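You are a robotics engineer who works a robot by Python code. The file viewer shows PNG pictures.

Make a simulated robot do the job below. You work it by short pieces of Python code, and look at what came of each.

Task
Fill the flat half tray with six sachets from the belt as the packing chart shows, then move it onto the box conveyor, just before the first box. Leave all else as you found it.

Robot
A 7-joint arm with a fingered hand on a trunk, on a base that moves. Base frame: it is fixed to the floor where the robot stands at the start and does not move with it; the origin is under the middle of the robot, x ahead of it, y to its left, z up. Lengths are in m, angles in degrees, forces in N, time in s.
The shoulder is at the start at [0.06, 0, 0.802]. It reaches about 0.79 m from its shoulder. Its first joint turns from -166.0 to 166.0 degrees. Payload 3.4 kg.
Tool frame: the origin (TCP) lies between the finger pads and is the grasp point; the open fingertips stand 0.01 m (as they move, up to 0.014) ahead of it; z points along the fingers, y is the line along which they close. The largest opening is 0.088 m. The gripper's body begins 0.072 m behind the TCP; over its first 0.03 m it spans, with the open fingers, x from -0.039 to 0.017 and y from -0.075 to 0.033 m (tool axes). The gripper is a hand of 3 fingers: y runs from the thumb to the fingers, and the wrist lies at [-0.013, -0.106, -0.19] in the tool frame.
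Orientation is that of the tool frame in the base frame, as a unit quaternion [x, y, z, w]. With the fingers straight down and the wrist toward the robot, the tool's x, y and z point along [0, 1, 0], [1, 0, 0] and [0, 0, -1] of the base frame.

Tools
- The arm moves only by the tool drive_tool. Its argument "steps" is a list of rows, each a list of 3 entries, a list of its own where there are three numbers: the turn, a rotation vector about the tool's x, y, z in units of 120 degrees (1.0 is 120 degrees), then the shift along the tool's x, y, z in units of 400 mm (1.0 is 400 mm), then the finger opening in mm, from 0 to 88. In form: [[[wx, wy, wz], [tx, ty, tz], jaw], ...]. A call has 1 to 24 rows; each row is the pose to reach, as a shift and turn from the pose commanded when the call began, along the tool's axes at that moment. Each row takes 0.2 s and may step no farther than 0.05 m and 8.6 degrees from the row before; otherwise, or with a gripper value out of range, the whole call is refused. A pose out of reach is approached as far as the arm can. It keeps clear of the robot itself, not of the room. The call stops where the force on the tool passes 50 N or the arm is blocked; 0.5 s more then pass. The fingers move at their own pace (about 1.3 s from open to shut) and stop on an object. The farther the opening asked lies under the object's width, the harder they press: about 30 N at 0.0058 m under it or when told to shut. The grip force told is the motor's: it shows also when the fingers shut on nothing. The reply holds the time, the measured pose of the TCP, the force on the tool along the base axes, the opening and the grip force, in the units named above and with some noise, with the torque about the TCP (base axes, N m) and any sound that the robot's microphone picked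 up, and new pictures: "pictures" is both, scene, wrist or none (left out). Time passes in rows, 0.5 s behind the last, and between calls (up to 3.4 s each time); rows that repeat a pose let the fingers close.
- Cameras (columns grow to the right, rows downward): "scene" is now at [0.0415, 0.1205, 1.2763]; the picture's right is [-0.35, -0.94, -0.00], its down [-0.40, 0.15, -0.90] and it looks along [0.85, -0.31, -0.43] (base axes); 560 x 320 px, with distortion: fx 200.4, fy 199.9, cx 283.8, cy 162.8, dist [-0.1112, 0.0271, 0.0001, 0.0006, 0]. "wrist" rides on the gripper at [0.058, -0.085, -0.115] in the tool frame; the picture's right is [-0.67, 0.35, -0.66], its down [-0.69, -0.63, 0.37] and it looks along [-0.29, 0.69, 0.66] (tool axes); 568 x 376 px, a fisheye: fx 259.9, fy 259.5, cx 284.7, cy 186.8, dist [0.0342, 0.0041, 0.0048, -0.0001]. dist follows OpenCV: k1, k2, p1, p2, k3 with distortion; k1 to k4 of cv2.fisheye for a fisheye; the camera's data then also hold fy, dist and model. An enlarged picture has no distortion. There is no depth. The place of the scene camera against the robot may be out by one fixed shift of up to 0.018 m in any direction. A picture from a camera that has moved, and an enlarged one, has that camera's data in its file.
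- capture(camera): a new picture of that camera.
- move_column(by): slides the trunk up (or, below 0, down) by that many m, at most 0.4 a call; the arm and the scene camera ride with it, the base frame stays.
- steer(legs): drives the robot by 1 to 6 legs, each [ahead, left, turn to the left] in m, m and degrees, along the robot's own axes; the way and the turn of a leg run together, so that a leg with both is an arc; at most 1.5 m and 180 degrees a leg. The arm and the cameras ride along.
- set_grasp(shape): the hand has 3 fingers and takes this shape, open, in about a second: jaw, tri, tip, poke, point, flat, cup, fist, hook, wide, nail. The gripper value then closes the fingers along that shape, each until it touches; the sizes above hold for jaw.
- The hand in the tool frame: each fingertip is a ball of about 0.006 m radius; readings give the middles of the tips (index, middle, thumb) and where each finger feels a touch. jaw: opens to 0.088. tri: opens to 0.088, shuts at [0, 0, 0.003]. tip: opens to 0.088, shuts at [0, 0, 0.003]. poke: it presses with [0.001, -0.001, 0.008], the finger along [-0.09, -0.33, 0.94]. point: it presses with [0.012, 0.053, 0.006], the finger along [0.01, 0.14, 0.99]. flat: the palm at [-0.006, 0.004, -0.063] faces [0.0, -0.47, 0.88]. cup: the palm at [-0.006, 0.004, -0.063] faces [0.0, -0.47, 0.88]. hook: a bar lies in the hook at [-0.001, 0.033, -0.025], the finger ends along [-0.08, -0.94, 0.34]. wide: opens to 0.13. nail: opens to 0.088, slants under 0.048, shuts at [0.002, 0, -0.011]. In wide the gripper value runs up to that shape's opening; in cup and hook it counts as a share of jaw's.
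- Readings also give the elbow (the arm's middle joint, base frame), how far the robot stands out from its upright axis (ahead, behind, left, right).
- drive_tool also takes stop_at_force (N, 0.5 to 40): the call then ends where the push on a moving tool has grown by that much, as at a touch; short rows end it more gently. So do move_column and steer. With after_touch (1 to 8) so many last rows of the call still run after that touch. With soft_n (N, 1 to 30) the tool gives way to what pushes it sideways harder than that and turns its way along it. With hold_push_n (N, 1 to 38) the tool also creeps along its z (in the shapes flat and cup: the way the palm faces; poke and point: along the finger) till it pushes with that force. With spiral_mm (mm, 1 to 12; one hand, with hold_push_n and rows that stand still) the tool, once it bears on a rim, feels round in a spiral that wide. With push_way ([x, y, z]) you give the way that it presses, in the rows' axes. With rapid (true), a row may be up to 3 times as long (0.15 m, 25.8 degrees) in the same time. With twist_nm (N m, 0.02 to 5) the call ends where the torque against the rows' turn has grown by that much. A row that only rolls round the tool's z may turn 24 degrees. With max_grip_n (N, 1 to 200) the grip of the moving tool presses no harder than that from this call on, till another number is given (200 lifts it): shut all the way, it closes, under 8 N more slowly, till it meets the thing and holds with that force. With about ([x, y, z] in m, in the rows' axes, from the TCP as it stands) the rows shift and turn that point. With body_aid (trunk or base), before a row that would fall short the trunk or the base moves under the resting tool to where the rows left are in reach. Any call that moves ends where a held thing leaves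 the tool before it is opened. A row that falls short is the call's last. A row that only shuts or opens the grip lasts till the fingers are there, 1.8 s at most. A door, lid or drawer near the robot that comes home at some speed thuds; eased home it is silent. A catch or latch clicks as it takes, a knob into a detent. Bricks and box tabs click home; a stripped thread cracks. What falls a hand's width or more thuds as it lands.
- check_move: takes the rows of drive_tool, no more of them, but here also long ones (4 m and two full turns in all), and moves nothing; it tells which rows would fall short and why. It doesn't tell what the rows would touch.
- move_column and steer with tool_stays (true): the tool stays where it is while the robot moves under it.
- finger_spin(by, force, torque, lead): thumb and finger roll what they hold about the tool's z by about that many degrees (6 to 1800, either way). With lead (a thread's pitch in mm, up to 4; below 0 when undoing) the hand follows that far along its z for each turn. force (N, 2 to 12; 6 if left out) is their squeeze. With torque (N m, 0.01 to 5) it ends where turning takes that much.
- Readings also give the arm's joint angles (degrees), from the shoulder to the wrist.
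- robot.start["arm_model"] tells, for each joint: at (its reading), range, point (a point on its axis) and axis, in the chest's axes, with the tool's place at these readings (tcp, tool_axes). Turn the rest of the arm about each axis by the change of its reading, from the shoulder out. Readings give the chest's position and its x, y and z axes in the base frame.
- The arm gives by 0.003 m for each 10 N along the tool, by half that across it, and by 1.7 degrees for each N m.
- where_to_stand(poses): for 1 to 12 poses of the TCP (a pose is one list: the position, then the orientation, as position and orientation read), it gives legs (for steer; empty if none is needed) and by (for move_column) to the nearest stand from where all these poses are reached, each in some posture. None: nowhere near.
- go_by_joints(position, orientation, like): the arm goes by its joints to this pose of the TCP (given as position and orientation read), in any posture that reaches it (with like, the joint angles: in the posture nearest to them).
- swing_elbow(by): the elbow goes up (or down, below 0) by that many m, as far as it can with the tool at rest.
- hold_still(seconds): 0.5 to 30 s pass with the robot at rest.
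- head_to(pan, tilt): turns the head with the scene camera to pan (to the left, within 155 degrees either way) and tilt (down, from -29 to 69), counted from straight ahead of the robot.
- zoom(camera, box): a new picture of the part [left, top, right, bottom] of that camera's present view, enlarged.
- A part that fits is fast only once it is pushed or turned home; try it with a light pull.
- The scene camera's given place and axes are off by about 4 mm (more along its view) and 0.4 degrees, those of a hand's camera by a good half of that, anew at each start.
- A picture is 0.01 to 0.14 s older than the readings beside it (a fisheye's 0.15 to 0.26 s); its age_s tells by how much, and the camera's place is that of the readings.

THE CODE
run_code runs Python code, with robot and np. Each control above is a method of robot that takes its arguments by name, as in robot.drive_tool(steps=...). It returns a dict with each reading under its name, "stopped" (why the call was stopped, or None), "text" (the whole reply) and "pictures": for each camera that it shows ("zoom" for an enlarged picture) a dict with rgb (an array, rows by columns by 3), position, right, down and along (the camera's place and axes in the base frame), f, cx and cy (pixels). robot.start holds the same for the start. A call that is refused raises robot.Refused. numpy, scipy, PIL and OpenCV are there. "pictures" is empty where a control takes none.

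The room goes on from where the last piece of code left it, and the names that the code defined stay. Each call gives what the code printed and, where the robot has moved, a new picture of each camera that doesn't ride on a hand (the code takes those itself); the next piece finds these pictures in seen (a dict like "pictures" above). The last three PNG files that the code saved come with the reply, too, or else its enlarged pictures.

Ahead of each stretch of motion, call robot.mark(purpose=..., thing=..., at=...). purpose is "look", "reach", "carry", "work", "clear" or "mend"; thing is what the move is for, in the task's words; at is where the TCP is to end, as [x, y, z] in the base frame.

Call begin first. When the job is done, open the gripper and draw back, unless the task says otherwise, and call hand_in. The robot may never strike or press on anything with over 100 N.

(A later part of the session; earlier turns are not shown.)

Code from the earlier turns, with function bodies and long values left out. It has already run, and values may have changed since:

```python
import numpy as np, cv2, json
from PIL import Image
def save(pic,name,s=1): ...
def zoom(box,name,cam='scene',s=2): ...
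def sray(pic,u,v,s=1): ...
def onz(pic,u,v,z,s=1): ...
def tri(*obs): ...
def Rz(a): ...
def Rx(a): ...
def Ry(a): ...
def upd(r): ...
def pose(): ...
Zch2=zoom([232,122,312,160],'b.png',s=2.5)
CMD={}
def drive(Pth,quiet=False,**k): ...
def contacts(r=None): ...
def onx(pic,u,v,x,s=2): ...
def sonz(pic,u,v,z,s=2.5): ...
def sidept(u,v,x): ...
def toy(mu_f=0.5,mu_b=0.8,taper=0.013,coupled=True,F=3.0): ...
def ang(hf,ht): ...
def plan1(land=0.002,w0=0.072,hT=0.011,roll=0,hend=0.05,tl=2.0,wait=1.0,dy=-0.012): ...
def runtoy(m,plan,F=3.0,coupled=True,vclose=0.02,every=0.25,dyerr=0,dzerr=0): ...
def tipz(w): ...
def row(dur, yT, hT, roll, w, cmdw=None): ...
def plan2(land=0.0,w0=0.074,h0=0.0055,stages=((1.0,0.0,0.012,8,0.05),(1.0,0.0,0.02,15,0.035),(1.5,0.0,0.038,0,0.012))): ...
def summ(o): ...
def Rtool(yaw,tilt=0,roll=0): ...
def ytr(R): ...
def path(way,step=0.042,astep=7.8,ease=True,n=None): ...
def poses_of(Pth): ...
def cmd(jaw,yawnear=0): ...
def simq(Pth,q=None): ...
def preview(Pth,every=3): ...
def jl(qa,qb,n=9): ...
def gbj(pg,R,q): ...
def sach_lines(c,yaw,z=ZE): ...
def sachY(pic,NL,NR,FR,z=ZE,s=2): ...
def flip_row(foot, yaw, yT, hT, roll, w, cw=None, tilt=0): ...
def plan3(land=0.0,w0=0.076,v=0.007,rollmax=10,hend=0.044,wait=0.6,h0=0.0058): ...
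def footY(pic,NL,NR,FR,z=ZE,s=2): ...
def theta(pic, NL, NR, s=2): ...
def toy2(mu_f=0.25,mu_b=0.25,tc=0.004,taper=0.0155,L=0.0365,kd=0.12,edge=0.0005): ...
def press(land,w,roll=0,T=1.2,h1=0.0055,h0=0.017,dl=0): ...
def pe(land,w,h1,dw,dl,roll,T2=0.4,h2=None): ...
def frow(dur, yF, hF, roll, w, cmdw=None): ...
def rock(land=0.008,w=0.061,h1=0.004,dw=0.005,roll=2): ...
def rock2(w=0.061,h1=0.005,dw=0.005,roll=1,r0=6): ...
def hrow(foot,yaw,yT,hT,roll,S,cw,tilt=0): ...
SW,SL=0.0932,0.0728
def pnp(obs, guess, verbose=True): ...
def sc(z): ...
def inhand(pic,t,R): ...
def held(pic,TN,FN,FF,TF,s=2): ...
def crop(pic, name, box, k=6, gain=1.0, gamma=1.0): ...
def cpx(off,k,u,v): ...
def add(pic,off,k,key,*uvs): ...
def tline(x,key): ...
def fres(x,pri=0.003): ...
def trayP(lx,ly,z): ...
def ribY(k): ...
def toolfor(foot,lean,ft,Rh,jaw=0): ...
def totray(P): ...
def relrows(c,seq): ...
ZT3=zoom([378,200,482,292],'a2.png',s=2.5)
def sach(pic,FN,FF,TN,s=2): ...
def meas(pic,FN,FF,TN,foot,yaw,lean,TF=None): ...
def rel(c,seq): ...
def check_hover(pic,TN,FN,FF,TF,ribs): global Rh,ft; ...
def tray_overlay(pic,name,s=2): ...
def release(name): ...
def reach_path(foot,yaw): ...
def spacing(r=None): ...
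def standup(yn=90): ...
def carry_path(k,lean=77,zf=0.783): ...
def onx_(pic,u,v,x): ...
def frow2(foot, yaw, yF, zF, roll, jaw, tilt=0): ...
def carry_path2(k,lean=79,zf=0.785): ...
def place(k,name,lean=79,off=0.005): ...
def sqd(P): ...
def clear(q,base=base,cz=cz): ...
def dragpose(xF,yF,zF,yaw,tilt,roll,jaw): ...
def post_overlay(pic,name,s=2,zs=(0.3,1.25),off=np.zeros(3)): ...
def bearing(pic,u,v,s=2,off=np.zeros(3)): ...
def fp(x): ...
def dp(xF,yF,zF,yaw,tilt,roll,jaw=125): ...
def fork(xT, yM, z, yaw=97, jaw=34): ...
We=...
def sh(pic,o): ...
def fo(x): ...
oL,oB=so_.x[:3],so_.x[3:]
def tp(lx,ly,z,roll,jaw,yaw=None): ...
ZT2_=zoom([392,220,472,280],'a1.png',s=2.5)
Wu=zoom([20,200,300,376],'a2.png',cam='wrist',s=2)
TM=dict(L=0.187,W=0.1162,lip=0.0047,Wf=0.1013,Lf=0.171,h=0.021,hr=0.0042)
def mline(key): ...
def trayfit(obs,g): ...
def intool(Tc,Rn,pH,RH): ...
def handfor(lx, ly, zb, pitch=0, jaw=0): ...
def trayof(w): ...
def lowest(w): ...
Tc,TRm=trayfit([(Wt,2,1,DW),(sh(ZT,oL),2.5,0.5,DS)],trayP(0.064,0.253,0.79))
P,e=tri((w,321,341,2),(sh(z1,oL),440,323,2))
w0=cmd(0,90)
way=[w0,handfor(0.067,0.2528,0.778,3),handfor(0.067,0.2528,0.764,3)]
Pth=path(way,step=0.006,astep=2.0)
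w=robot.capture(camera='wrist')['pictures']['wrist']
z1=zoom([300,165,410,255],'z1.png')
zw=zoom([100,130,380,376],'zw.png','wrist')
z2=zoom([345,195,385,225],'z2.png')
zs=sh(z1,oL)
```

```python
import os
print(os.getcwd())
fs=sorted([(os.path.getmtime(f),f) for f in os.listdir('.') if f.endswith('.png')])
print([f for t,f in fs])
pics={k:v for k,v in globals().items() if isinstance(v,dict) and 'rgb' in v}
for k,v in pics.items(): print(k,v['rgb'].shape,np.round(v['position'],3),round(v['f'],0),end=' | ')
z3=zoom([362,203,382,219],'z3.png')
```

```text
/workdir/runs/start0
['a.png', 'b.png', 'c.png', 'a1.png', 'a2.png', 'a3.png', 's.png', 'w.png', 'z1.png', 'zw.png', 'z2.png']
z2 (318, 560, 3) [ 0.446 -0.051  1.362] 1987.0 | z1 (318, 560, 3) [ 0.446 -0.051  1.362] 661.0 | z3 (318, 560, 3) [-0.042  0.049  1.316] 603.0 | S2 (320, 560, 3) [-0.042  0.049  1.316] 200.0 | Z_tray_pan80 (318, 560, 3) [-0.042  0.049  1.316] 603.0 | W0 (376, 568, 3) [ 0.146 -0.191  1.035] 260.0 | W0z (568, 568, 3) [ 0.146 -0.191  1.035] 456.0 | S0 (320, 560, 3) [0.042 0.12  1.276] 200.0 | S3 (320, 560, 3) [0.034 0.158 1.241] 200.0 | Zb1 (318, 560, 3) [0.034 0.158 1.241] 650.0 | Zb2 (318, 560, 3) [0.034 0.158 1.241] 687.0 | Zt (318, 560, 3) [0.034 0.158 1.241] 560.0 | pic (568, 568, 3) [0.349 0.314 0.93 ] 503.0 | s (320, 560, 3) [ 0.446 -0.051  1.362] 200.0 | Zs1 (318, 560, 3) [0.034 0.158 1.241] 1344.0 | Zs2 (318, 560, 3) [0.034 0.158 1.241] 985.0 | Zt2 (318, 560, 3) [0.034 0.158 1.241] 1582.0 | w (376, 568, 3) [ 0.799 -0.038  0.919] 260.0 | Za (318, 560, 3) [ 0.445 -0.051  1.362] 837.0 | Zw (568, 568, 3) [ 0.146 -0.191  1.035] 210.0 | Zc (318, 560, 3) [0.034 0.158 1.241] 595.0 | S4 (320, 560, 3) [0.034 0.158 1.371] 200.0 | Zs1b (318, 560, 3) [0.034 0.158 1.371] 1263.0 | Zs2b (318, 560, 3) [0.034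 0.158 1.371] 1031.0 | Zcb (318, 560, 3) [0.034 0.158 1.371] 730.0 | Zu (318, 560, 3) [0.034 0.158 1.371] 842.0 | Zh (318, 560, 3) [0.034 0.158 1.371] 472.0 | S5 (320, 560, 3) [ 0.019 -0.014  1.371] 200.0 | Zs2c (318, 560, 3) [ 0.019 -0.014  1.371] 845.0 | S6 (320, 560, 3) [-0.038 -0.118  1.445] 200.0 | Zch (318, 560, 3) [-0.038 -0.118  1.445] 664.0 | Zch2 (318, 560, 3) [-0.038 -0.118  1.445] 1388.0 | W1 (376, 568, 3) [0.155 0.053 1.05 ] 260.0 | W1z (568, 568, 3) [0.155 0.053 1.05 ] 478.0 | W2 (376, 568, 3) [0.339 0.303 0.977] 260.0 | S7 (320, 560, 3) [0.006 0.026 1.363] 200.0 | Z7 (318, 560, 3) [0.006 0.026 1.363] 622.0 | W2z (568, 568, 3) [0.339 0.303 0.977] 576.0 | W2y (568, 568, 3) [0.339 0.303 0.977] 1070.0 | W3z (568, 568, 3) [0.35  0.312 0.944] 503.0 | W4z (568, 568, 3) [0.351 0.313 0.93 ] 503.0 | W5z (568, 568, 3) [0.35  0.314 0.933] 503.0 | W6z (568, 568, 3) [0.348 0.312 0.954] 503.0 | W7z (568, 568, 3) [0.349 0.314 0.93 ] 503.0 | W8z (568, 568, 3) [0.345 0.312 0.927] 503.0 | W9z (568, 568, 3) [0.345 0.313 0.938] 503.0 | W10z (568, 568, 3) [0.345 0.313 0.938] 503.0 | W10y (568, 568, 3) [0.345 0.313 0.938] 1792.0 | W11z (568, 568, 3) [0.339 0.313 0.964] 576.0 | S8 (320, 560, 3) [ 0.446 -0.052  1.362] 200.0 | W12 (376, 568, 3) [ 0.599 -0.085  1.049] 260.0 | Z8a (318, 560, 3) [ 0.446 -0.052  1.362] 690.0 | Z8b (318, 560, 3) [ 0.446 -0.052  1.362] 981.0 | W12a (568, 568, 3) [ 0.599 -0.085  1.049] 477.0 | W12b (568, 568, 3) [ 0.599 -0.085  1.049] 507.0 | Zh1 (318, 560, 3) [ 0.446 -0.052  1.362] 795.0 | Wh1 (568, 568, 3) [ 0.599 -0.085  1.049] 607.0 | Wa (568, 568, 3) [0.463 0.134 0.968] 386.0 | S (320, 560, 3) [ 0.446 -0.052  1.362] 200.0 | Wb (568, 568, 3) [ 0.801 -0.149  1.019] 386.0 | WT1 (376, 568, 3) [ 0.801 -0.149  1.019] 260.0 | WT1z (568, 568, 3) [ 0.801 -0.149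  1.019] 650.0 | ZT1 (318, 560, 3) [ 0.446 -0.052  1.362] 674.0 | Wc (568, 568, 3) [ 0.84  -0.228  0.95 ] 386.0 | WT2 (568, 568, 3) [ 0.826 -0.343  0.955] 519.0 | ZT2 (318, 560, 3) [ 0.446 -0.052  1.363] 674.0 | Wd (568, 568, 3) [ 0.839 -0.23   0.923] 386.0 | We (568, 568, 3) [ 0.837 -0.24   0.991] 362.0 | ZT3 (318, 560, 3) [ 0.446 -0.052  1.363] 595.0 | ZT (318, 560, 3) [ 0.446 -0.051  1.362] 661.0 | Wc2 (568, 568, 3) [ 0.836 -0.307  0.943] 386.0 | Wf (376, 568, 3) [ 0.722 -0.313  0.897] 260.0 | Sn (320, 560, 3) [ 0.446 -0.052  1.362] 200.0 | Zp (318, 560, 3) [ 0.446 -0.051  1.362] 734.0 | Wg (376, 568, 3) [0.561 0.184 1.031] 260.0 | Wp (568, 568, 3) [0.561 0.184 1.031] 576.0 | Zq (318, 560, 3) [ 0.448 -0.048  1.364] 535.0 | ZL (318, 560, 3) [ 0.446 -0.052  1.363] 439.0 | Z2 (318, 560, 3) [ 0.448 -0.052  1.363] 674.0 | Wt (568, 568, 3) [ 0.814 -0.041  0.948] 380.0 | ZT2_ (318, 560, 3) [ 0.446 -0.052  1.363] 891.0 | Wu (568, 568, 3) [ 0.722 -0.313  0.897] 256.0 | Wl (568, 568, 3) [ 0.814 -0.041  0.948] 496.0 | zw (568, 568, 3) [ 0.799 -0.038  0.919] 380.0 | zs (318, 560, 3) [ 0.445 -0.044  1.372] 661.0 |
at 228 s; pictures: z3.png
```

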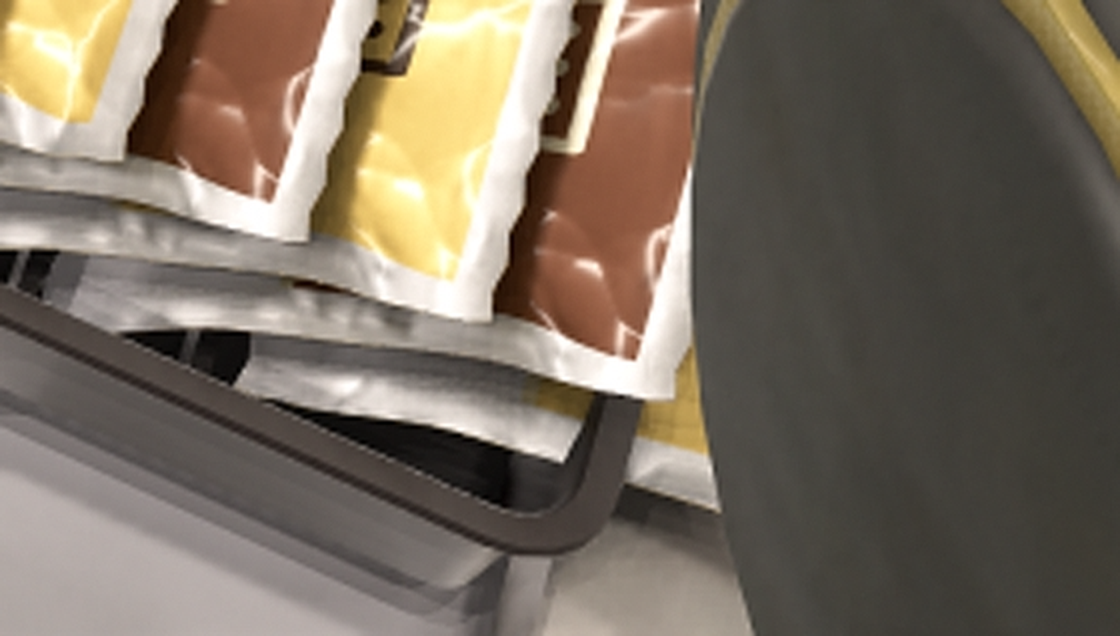

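```python
def mont(names,fn,cols=2,k=1):
    ims=[]
    for n in names:
        im=globals()[n]['rgb']; im=cv2.resize(im,None,fx=k,fy=k,interpolation=cv2.INTER_CUBIC).copy()
        cv2.putText(im,n,(5,20),0,0.7,(255,0,0),2); ims.append(im)
    H=max(i.shape[0] for i in ims); W=max(i.shape[1] for i in ims)
    rows=(len(ims)+cols-1)//cols; M=np.zeros((rows*H,cols*W,3),np.uint8)
    for j,im in enumerate(ims): M[(j//cols)*H:(j//cols)*H+im.shape[0],(j%cols)*W:(j%cols)*W+im.shape[1]]=im
    Image.fromarray(M).save(fn)
mont(['ZT','ZT2_','Z2','Zq','ZL','Zp','ZT3','Za'],'a.png',2)
mont(['Wu','Wc2','Wt','Wl'],'b.png',2)
```

```text
at 228 s; pictures: a.png, b.png
```

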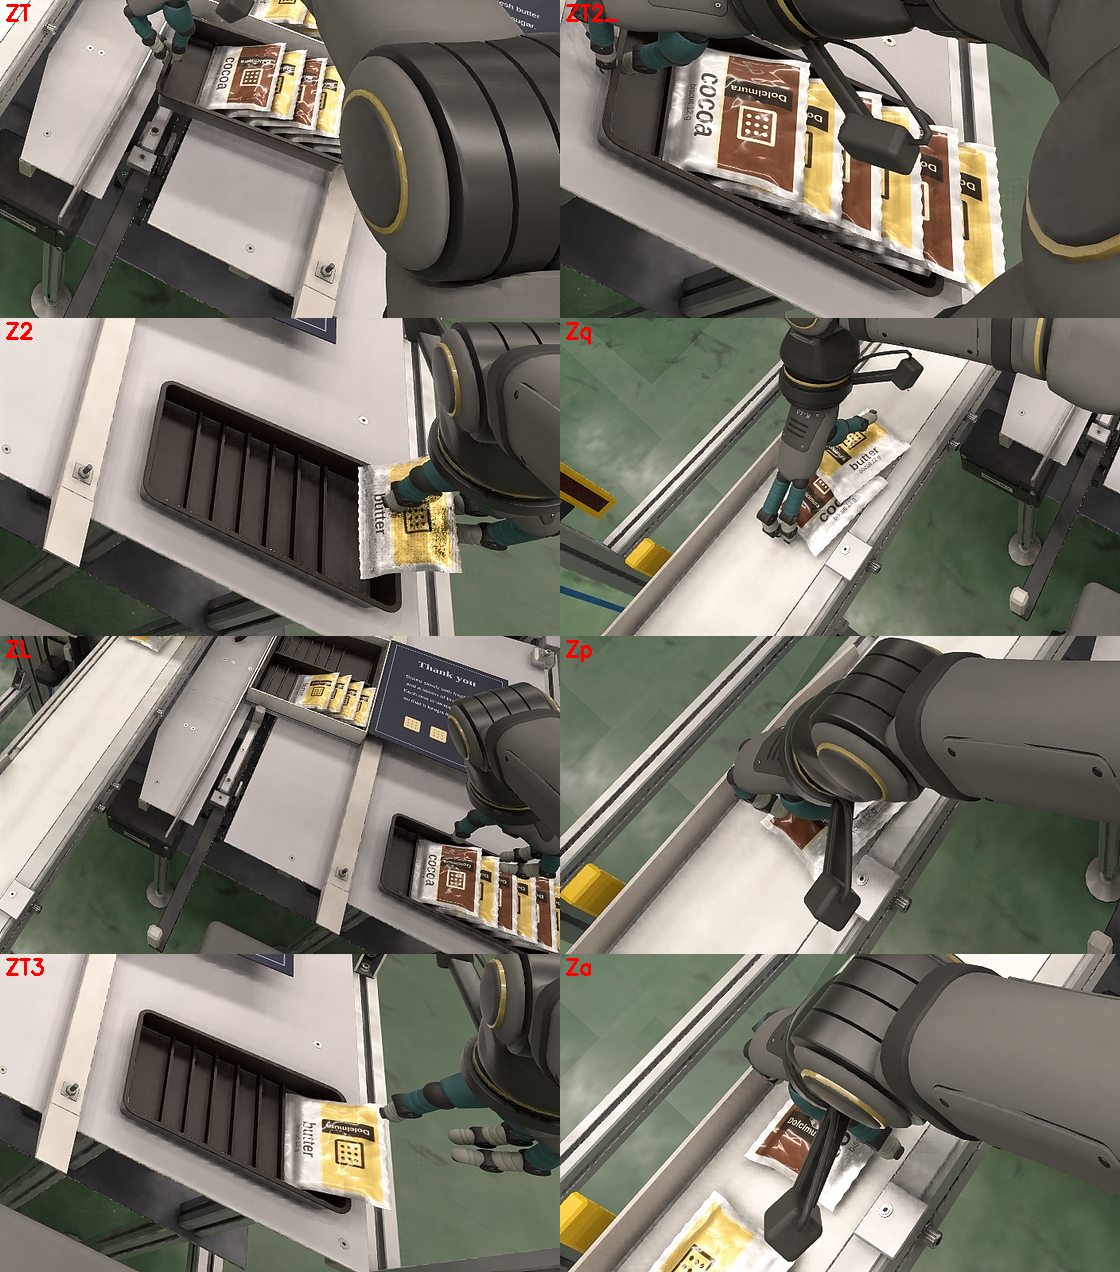

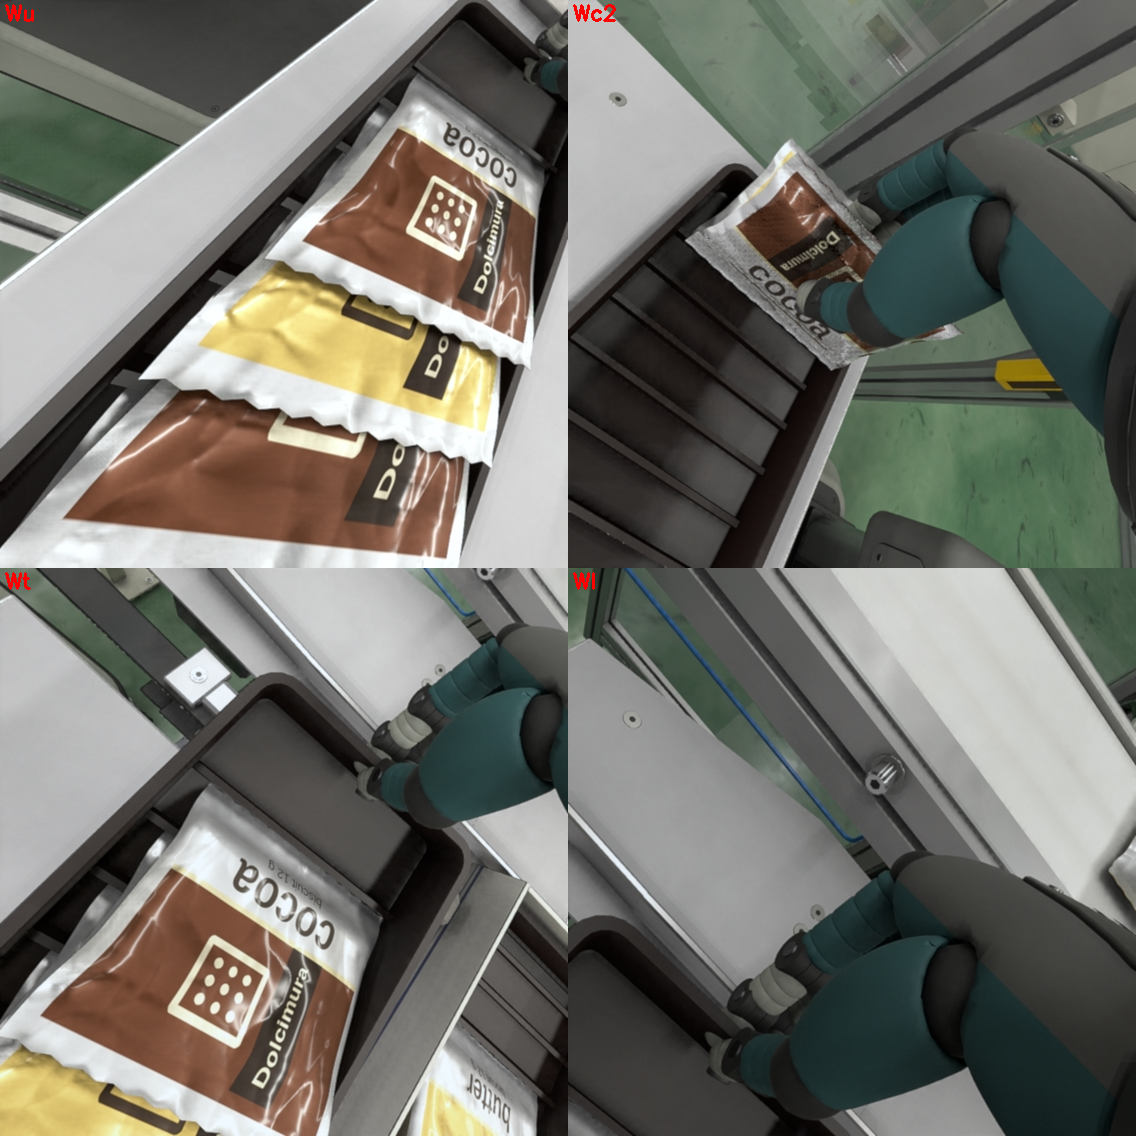

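```python
def onlx(pic,u,v,lx,s=2):
    o,d=sray(pic,u,v,s); a=totray(o); b=totray(o+d)-a; return (a+b*(lx-a[0])/b[0])
zs2=sh(z2,oL)
pts={'1 a':(500,395),'1 wall':(710,440),'1 out':(750,455),'1 end':(815,475),'2 foot':(345,340),'2 top':(783,397),'3 foot':(240,287),'3 top':(650,340),'4 top':(520,282),'5 top':(385,222),'6 top':(262,175)}
for lx in (0.018,0.024,0.030):
    print(lx); 
    for k,uv in pts.items(): print('  ',k,onlx(zs2,*uv,lx).round(4))
for k,uv in {'rim in':(725,400),'rim out':(760,400),'rim out2':(745,470),'near rim out':(400,378),'bottom':(600,552)}.items():
    print(k,[totray(onz(zs2,*uv,z,2)).round(4) for z in ((0.778,0.783) if k!='bottom' else (0.753,0.759))])
crop(ZT2_,'a.png',[250,120,480,318],5,1.2,0.8)
print(TM)
```

```text
0.018
   1 a [0.018  0.1895 0.7841]
   1 wall [0.018  0.1613 0.797 ]
   1 out [0.018  0.1555 0.7977]
   1 end [0.018  0.1466 0.8   ]
   2 foot [0.018  0.2132 0.7801]
   2 top [0.018  0.1571 0.8162]
   3 foot [0.018  0.2308 0.7818]
   3 top [0.018  0.1766 0.8159]
   4 top [0.018  0.1963 0.8162]
   5 top [0.018  0.2172 0.8164]
   6 top [0.018  0.236  0.8147]
0.024
   1 a [0.024  0.188  0.7744]
   1 wall [0.024  0.1593 0.7876]
   1 out [0.024  0.1535 0.7883]
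   1 end [0.024  0.1444 0.7906]
   2 foot [0.024  0.2121 0.7704]
   2 top [0.024  0.1551 0.8071]
   3 foot [0.024  0.2301 0.7721]
   3 top [0.024  0.175  0.8068]
   4 top [0.024  0.195  0.8071]
   5 top [0.024  0.2162 0.8073]
   6 top [0.024  0.2353 0.8055]
0.03
   1 a [0.03   0.1866 0.7648]
   1 wall [0.03   0.1574 0.7782]
   1 out [0.03   0.1514 0.7789]
   1 end [0.03   0.1423 0.7812]
   2 foot [0.03   0.211  0.7607]
   2 top [0.03   0.1531 0.798 ]
   3 foot [0.03   0.2293 0.7624]
   3 top [0.03   0.1733 0.7977]
   4 top [0.03   0.1936 0.7979]
   5 top [0.03   0.2151 0.7982]
   6 top [0.03   0.2346 0.7964]
rim in [array([0.0382, 0.1568, 0.778 ]), array([0.0349, 0.1578, 0.783 ])]
rim out [array([0.0408, 0.1519, 0.778 ]), array([0.0376, 0.1529, 0.783 ])]
rim out2 [array([0.0276, 0.1514, 0.778 ]), array([0.0245, 0.1525, 0.783 ])]
near rim out [array([0.017 , 0.2034, 0.778 ]), array([0.014, 0.204, 0.783])]
bottom [array([0.0178, 0.1637, 0.753 ]), array([0.0143, 0.1648, 0.759 ])]
{'L': 0.187, 'W': 0.1162, 'lip': 0.0047, 'Wf': 0.1013, 'Lf': 0.171, 'h': 0.021, 'hr': 0.0042}
at 228 s; pictures: a.png
```

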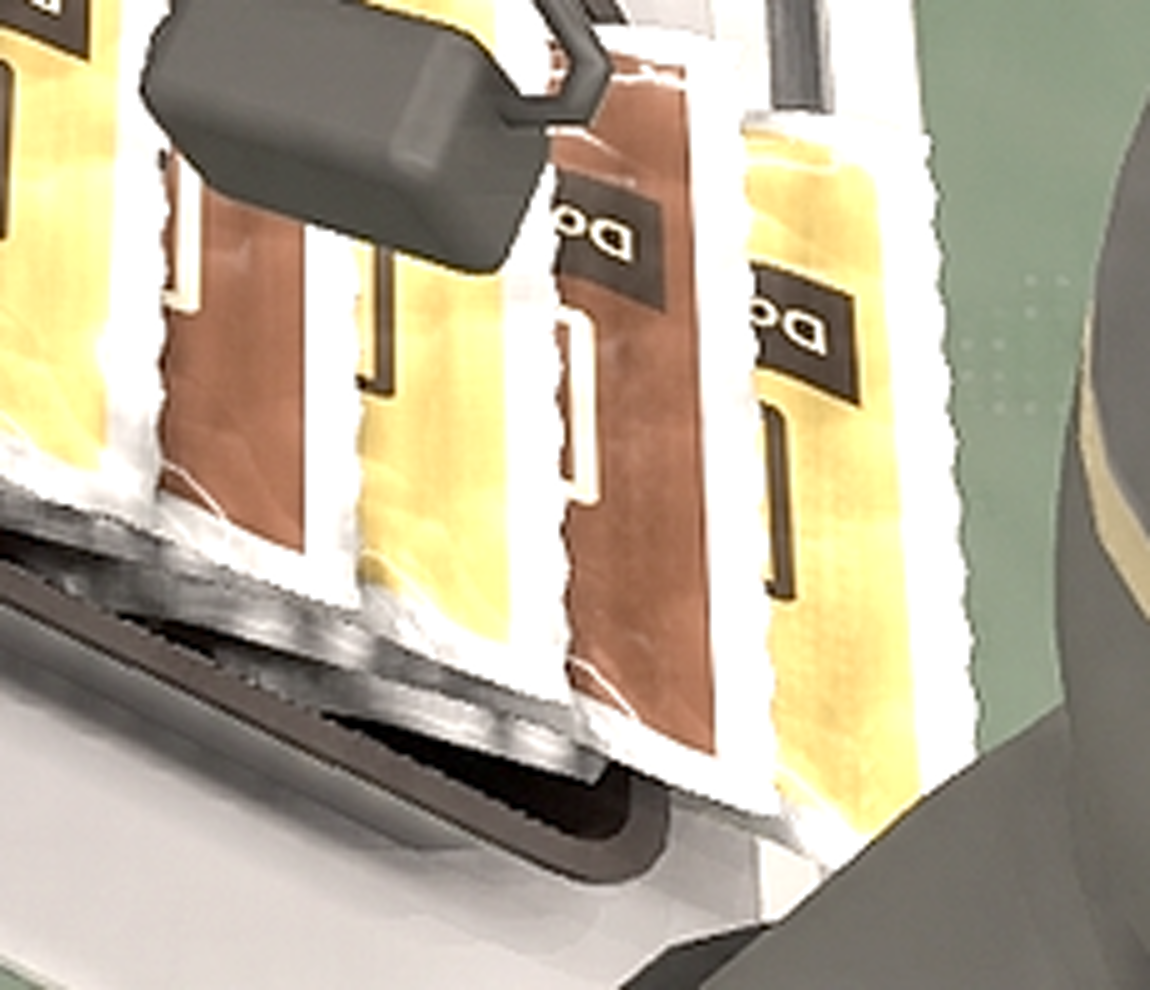

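```python
crop(ZT3,'a.png',[250,110,420,290],6,1.2,0.8)
mont(['Wd','We','Wc','WT2'],'b.png',2)
mont(['ZT2','ZT1','Zh1','Z8a','Z8b','Zt2'],'c.png',2)
```

```text
at 228 s; pictures: a.png, b.png, c.png
```

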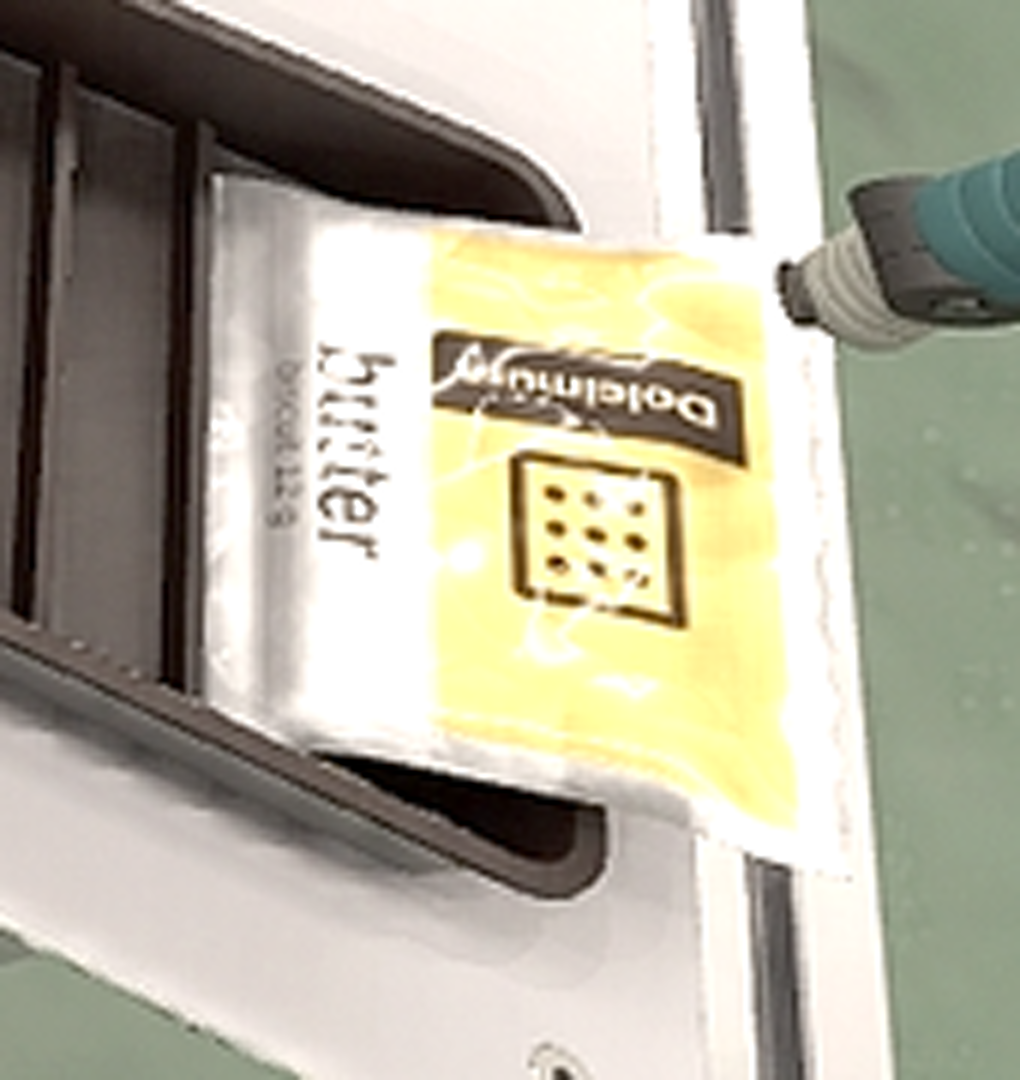

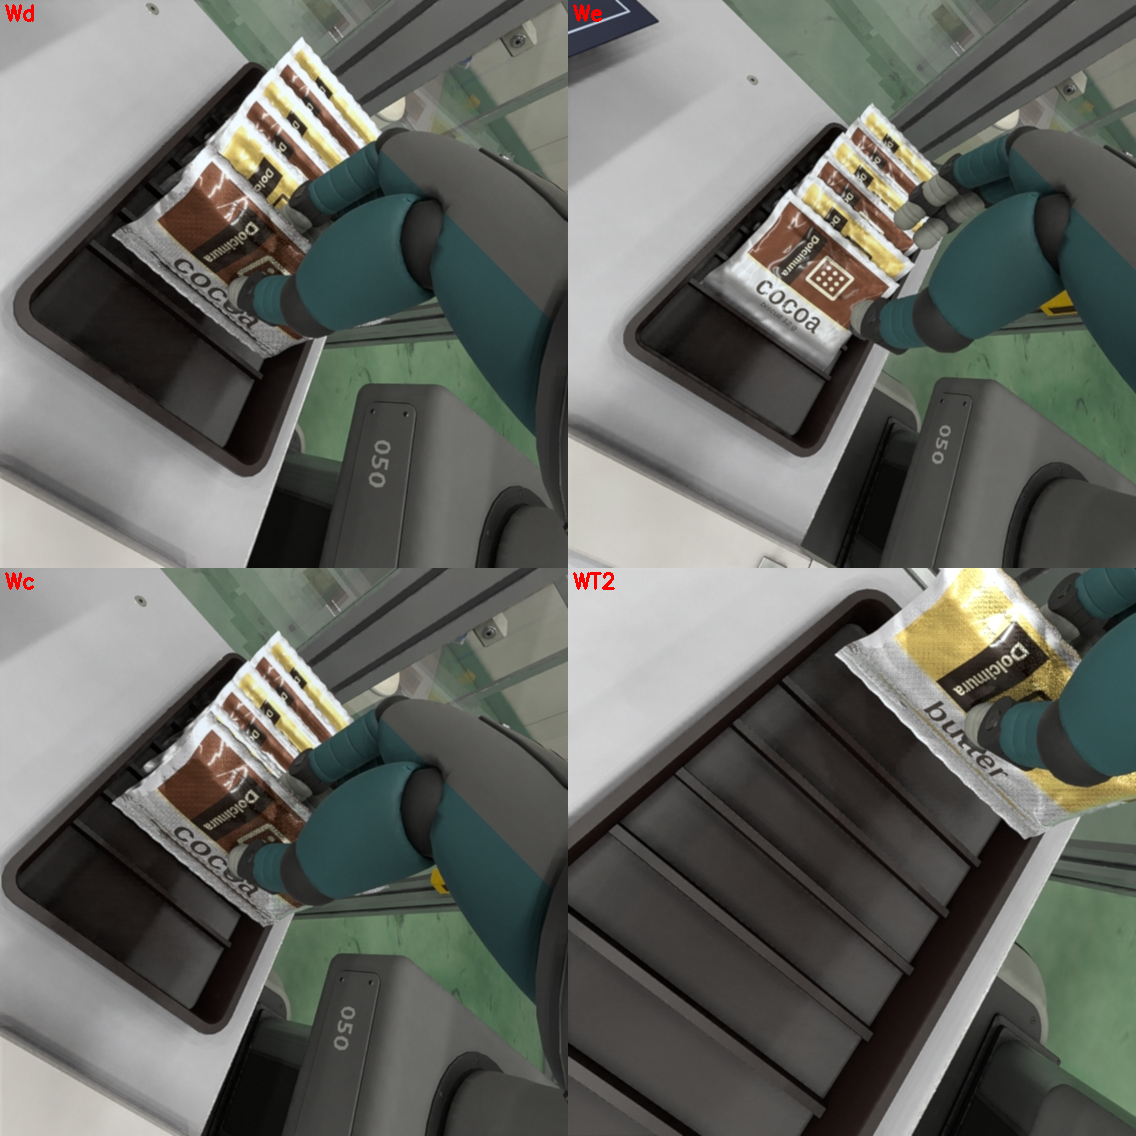

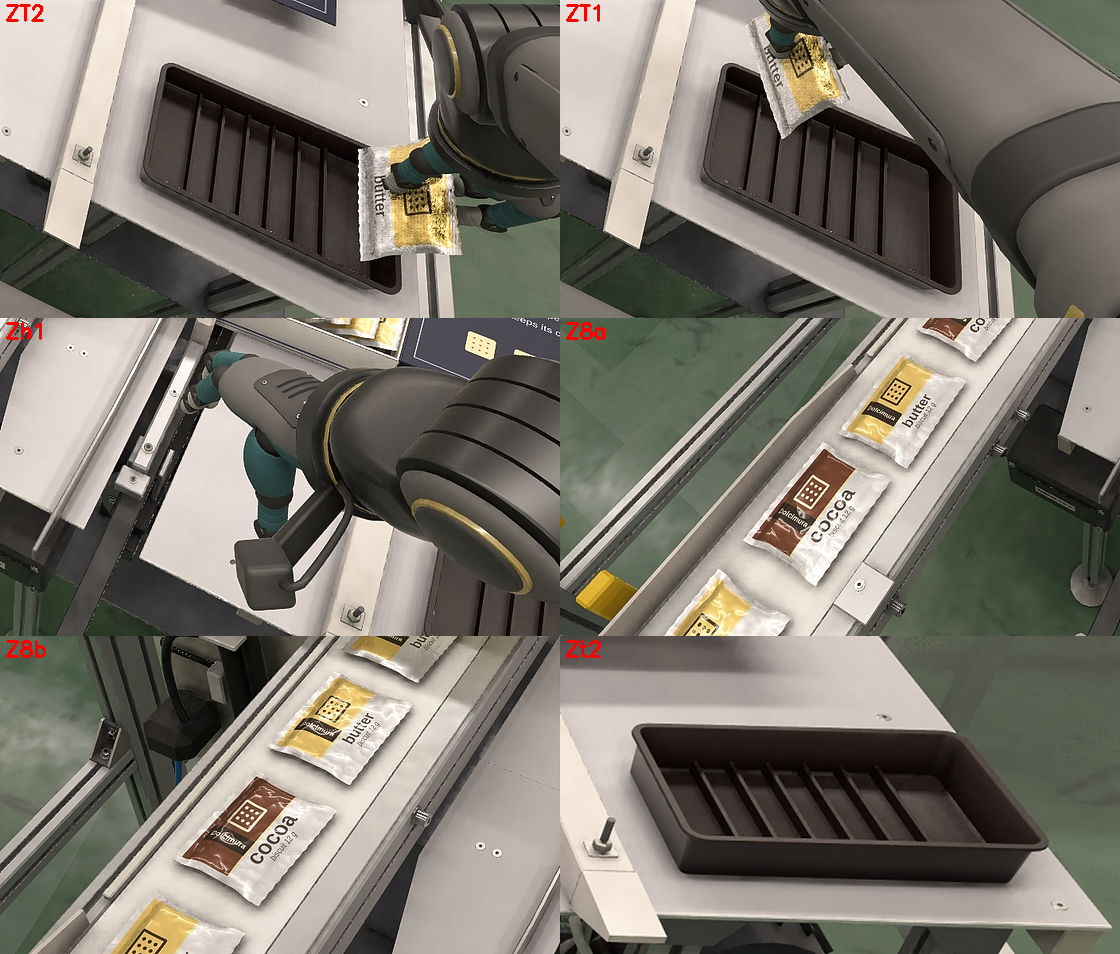

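```python
zs3=sh(z3,oL)
for k,uv,zz in (('rim outer right',(642,410),(0.780,0.783,0.786)),('rim outer right2',(615,510),(0.780,0.783,0.786)),('rail inner top',(553,565),(0.7725,)),('rail inner top',(533,630),(0.7725,)),('rail inner bottom',(500,560),(0.753,)),('rail inner bottom',(478,630),(0.753,)),('bottom corner',(440,592),(0.755,0.759)),('bottom corner2',(495,565),(0.755,0.759))):
    print(k,[totray(onz(zs3,*uv,z,2)).round(4) for z in zz])
# wrist: left rim and left rail
for k,uv,zz in (('left rim outer',(650,292),(0.788,0.792)),('left rim outer',(900,522),(0.788,0.792)),('left rail top',(560,85),(0.7725,)),('left rail top',(740,270),(0.7725,)),('near rim outer',(200,515),(0.786,0.790)),('near rim outer',(450,275),(0.788,0.792))):
    print(k,[totray(onz(zw,*uv,z,2)).round(4) for z in zz])
save(Zch2,'a.png',2)
crop(z3,'b.png',[150,150,400,318],4,1.1,0.7)
```

```text
rim outer right [array([0.039, 0.152, 0.78 ]), array([0.037 , 0.1526, 0.783 ]), array([0.0351, 0.1533, 0.786 ])]
rim outer right2 [array([0.0252, 0.1521, 0.78  ]), array([0.0233, 0.1527, 0.783 ]), array([0.0214, 0.1534, 0.786 ])]
rail inner top [array([0.0197, 0.1552, 0.7725])]
rail inner top [array([0.0108, 0.1555, 0.7725])]
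rail inner bottom [array([0.0293, 0.1568, 0.753 ])]
rail inner bottom [array([0.0194, 0.1571, 0.753 ])]
bottom corner [array([0.0208, 0.1625, 0.755 ]), array([0.0184, 0.1633, 0.759 ])]
bottom corner2 [array([0.0272, 0.1576, 0.755 ]), array([0.0248, 0.1584, 0.759 ])]
left rim outer [array([0.035 , 0.3437, 0.788 ]), array([0.0341, 0.3425, 0.792 ])]
left rim outer [array([0.1079, 0.3453, 0.788 ]), array([0.1048, 0.344 , 0.792 ])]
left rail top [array([-0.0022,  0.366 ,  0.7725])]
left rail top [array([0.0502, 0.3659, 0.7725])]
near rim outer [array([0.0087, 0.2777, 0.786 ]), array([0.0087, 0.2785, 0.79  ])]
near rim outer [array([0.0088, 0.3229, 0.788 ]), array([0.0087, 0.3223, 0.792 ])]
at 228 s; pictures: a.png, b.png
```

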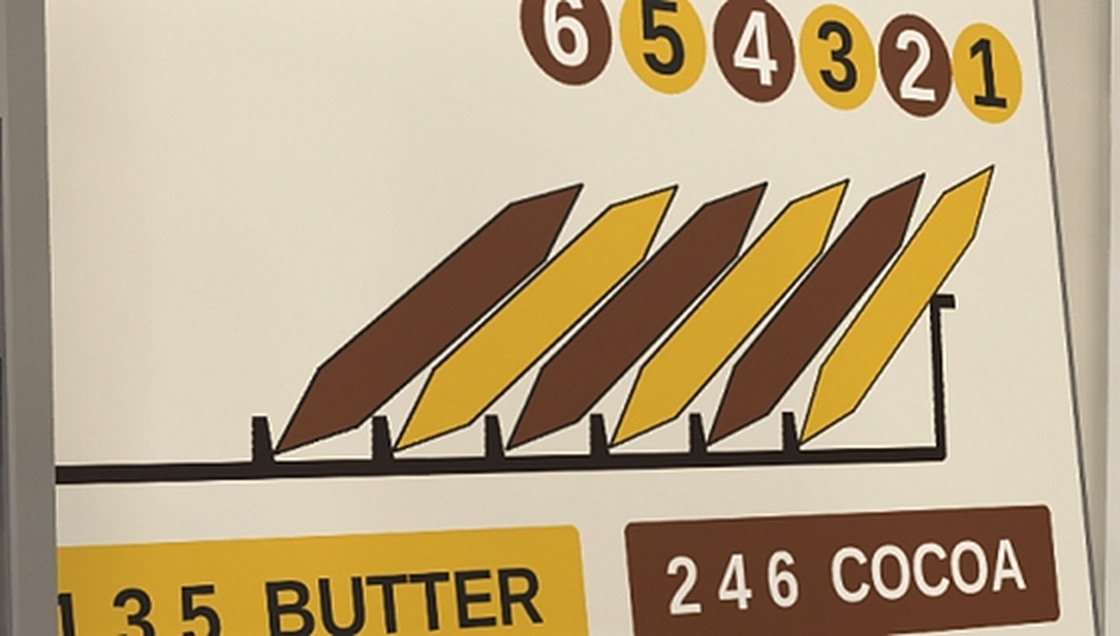

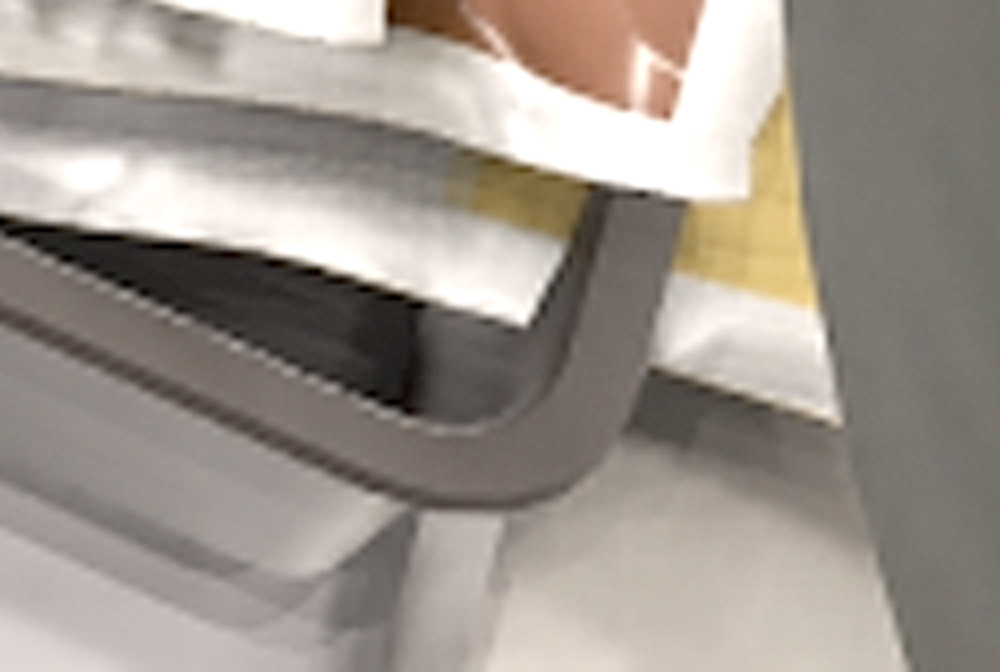

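```python
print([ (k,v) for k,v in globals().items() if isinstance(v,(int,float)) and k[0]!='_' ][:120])
zw2=zoom([20,200,300,376],'a.png','wrist')
z4=zoom([330,175,380,222],'b.png')
```

```text
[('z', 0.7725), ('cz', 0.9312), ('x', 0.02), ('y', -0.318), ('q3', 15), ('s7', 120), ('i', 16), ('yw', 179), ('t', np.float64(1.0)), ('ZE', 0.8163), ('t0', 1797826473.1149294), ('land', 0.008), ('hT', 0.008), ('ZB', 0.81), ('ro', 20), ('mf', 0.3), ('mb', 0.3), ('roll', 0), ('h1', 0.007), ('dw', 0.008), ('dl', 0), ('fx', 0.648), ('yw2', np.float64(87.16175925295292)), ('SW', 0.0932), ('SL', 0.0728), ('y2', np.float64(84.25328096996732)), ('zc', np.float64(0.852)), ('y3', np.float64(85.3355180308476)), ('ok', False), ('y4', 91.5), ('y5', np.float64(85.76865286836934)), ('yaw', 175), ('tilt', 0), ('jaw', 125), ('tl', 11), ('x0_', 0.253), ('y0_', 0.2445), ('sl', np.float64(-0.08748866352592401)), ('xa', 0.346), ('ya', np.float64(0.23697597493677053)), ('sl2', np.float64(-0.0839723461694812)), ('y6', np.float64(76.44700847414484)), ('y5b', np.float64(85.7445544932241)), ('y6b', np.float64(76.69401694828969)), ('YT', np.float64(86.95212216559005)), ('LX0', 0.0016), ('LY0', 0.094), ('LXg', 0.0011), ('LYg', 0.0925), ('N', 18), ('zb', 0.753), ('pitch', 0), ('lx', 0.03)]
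at 228 s; pictures: a.png, b.png
```

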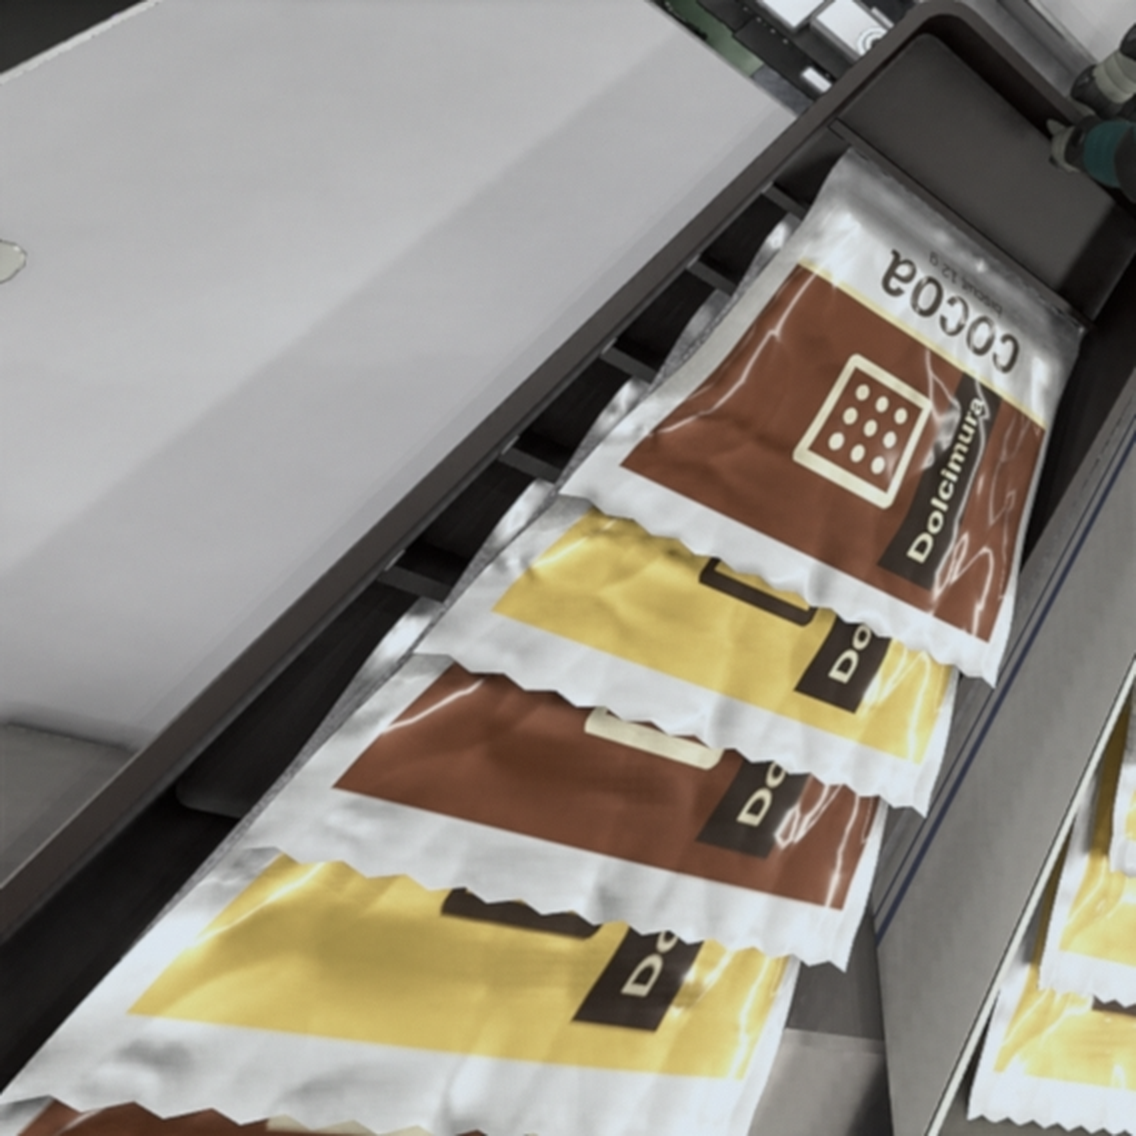

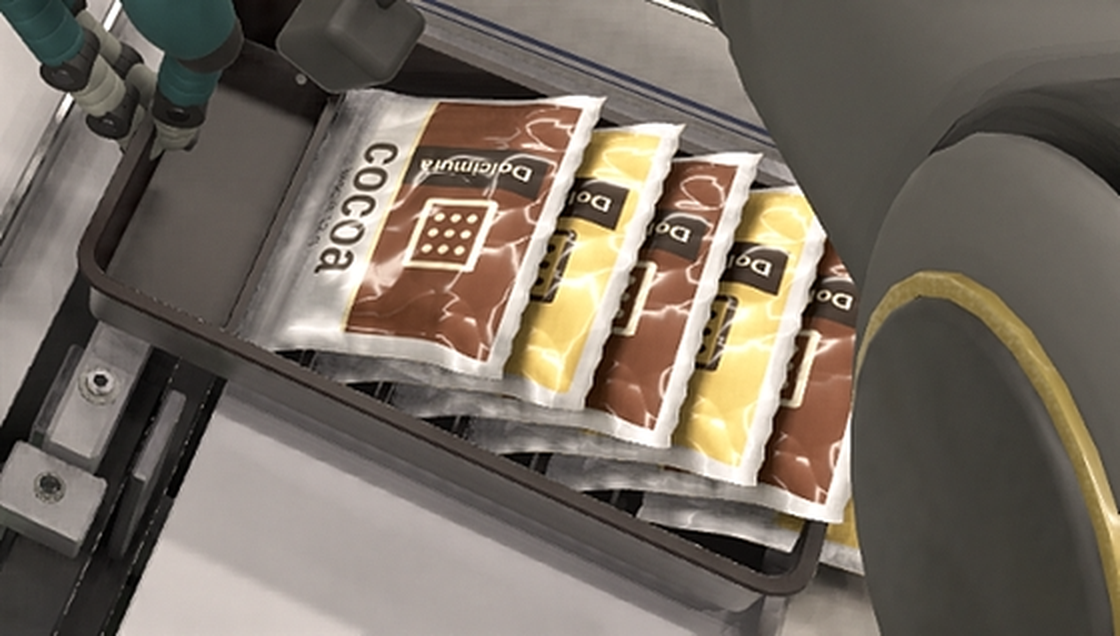

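```python
z4s=sh(z4,oL)
M={'6 near top':((558,492),(500,378)),'6 far top':((995,686),(606,96)),'5 near top':((415,651),(581,408)),'5 far top':((925,814),(684,124)),'4 near top':((241,845),(668,447)),'4 far top':((846,970),(761,153)),'3 near top':((0,1102),(755,486)),
'6 near foot':((850,148),(238,337)),'6 far foot':((1084,325),(347,92)),'1 near foot':((425,597),(647,492)),'screw':((873,40),(100,382))}
for k,(a,b) in M.items():
    P,e=tri((zw2,*a,2),(z4s,*b,2)); print(k,totray(P).round(4),e)
for k,uv in {'1 foot':(425,597),'2 foot':(540,480),'3 foot':(632,378),'4 foot':(716,290),'5 foot':(786,220),'6 foot':(850,148),'rib1':(400,578),'rib2':(520,460),'rib6':(840,128)}.items():
    print(k,totray(onz(zw2,*uv,0.767,2)).round(4))
```

```text
6 near top [0.0258 0.2369 0.8   ] [0.0022, 0.0022]
6 far top [0.1289 0.2337 0.7921] [0.0008, 0.0008]
5 near top [0.0261 0.2173 0.8012] [0.0023, 0.0023]
5 far top [0.127  0.2133 0.7943] [0.0015, 0.0015]
4 near top [0.0271 0.1957 0.7991] [0.0023, 0.0023]
4 far top [0.1253 0.1937 0.7968] [0.0016, 0.0016]
3 near top [0.0269 0.1749 0.7989] [0.0024, 0.0024]
6 near foot [0.0236 0.2994 0.7738] [0.003, 0.003]
6 far foot [0.1838 0.301  0.6765] [0.0029, 0.0029]
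1 near foot [0.029  0.1959 0.768 ] [0.0066, 0.0066]
screw [0.0087 0.3271 0.7504] [0.0023, 0.0023]
1 foot [0.0245 0.2014 0.767 ]
2 foot [0.0251 0.2213 0.767 ]
3 foot [0.0244 0.2413 0.767 ]
4 foot [0.0244 0.2618 0.767 ]
5 foot [0.0251 0.2809 0.767 ]
6 foot [0.0243 0.3023 0.767 ]
rib1 [0.019  0.2026 0.767 ]
rib2 [0.0196 0.2228 0.767 ]
rib6 [0.0188 0.3045 0.767 ]
at 228 s; pictures: none, as the robot has not moved
```

```python
from scipy.optimize import brentq
def bywidth(pic,a,b,s=2,Wd=SW):
    f=lambda z: np.linalg.norm(onz(pic,*a,z,s)-onz(pic,*b,z,s))-Wd
    z=brentq(f,0.70,0.88); return totray(onz(pic,*a,z,s)).round(4),totray(onz(pic,*b,z,s)).round(4)
print('6 foot',bywidth(zw2,(850,148),(1084,325)))
print('6 top',bywidth(zw2,(558,492),(995,686)))
print('5 top',bywidth(zw2,(415,651),(925,814)))
print('4 top',bywidth(zw2,(241,845),(846,970)))
print('scene 6 top',bywidth(z4s,(500,378),(606,96)),'5',bywidth(z4s,(581,408),(684,124)),'4',bywidth(z4s,(668,447),(761,153)))
# earlier: We (after sixth placing), Wu (just lifted)
print('We 6 foot',bywidth(We,(702-568,282),(828-568,371),1),'top',bywidth(We,(783-568,190),(905-568,288),1))
print('Wu 6 top',bywidth(Wu,(265,259),(531,367),1),'foot',bywidth(Wu,(414,77),(545,165),1))
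```

```text
6 foot (array([0.0246, 0.3022, 0.7644]), array([0.1178, 0.3035, 0.7644]))
6 top (array([0.0237, 0.2408, 0.8034]), array([0.1169, 0.2401, 0.8034]))
5 top (array([0.0243, 0.22  , 0.802 ]), array([0.1175, 0.2194, 0.802 ]))
4 top (array([0.0247, 0.2007, 0.8022]), array([0.1179, 0.1992, 0.8022]))
scene 6 top (array([0.0185, 0.2365, 0.814 ]), array([0.1117, 0.2356, 0.814 ])) 5 (array([0.0217, 0.217 , 0.8113]), array([0.1149, 0.2154, 0.8113])) 4 (array([0.0185, 0.197 , 0.8158]), array([0.1117, 0.1965, 0.8158]))
We 6 foot (array([0.0456, 0.0541, 0.7597]), array([-0.0476,  0.0531,  0.7597])) top (array([0.0494, 0.0051, 0.8093]), array([-0.0437,  0.0008,  0.8093]))
Wu 6 top (array([-0.0455, -0.0077,  0.7928]), array([ 0.0477, -0.007 ,  0.7928])) foot (array([-0.0457,  0.0513,  0.753 ]), array([0.0474, 0.0558, 0.753 ]))
at 228 s; pictures: none, as the robot has not moved
```

```python
w0=cmd(0,90); print(totray(w0[:3]))
def tp2(lx,ly,z,roll,jaw,yaw=87.1,tilt=-1.0): return [*trayP(lx,ly,z),yaw,tilt,roll,jaw]
way=[w0,tp2(0.0684,0.3440,0.7790,16,0),tp2(0.0684,0.3445,0.7745,8,0,tilt=-0.6),tp2(0.0684,0.3445,0.7705,4,0,tilt=-0.4)]
Pth=path(way,step=0.002,astep=2.5); print(len(Pth))
robot.mark(purpose='carry',thing='filled half tray',at=[float(v) for v in way[-1][:3]])
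r=drive(Pth,stop_at_force=3)
contacts(); print(totray(pose()[0]))
z1=zoom([300,165,410,255],'z1.png')
zw=zoom([100,130,380,376],'zw.png','wrist')
z2=zoom([345,195,385,225],'z2.png')
```

```text
[0.0684 0.3427 0.7828]
9
t 230.3 stopped None p [ 0.8635 -0.0011  0.7725] yaw/tilt/roll [86.9 -0.2  4.1] F [-0.8, 0.6, 0.5] T [-0.08, -0.05, 0.0] w 0.0 g 25.2
  q [-22.2, 28.3, -1.0, 102.1, 45.8, 44.0, -97.5] elbow [0.6312, -0.1896, 1.1457] base [0.429, -0.2506, 0.5] chest [0.4274, -0.2472, 0.931] tips [[0.0046, 0.0016, 0.0036], [-0.0102, 0.0024, 0.003], [-0.0019, -0.0058, 0.0009]]
   {'touch': [[0.0048, 0.0009, -0.0027], [-0.0102, -0.0008, 0.003], [-0.0013, -0.0028, 0.001]], "joints allow a turn about the tool's z of": [220.0, -130.0]}
  err [-0.1 -0.   2. ]
   index [0.0046, 0.0016, 0.0036] [0.0048, 0.0009, -0.0027] [ 0.2 -0.7 -6.3]
   middle [-0.0102, 0.0024, 0.003] [-0.0102, -0.0008, 0.003] [ 0.  -3.2  0. ]
   thumb [-0.0019, -0.0058, 0.0009] [-0.0013, -0.0028, 0.001] [0.6 3.  0.1]
[0.0683 0.3444 0.7725]
at 230 s; pictures: scene, z1.png, zw.png, z2.png
```

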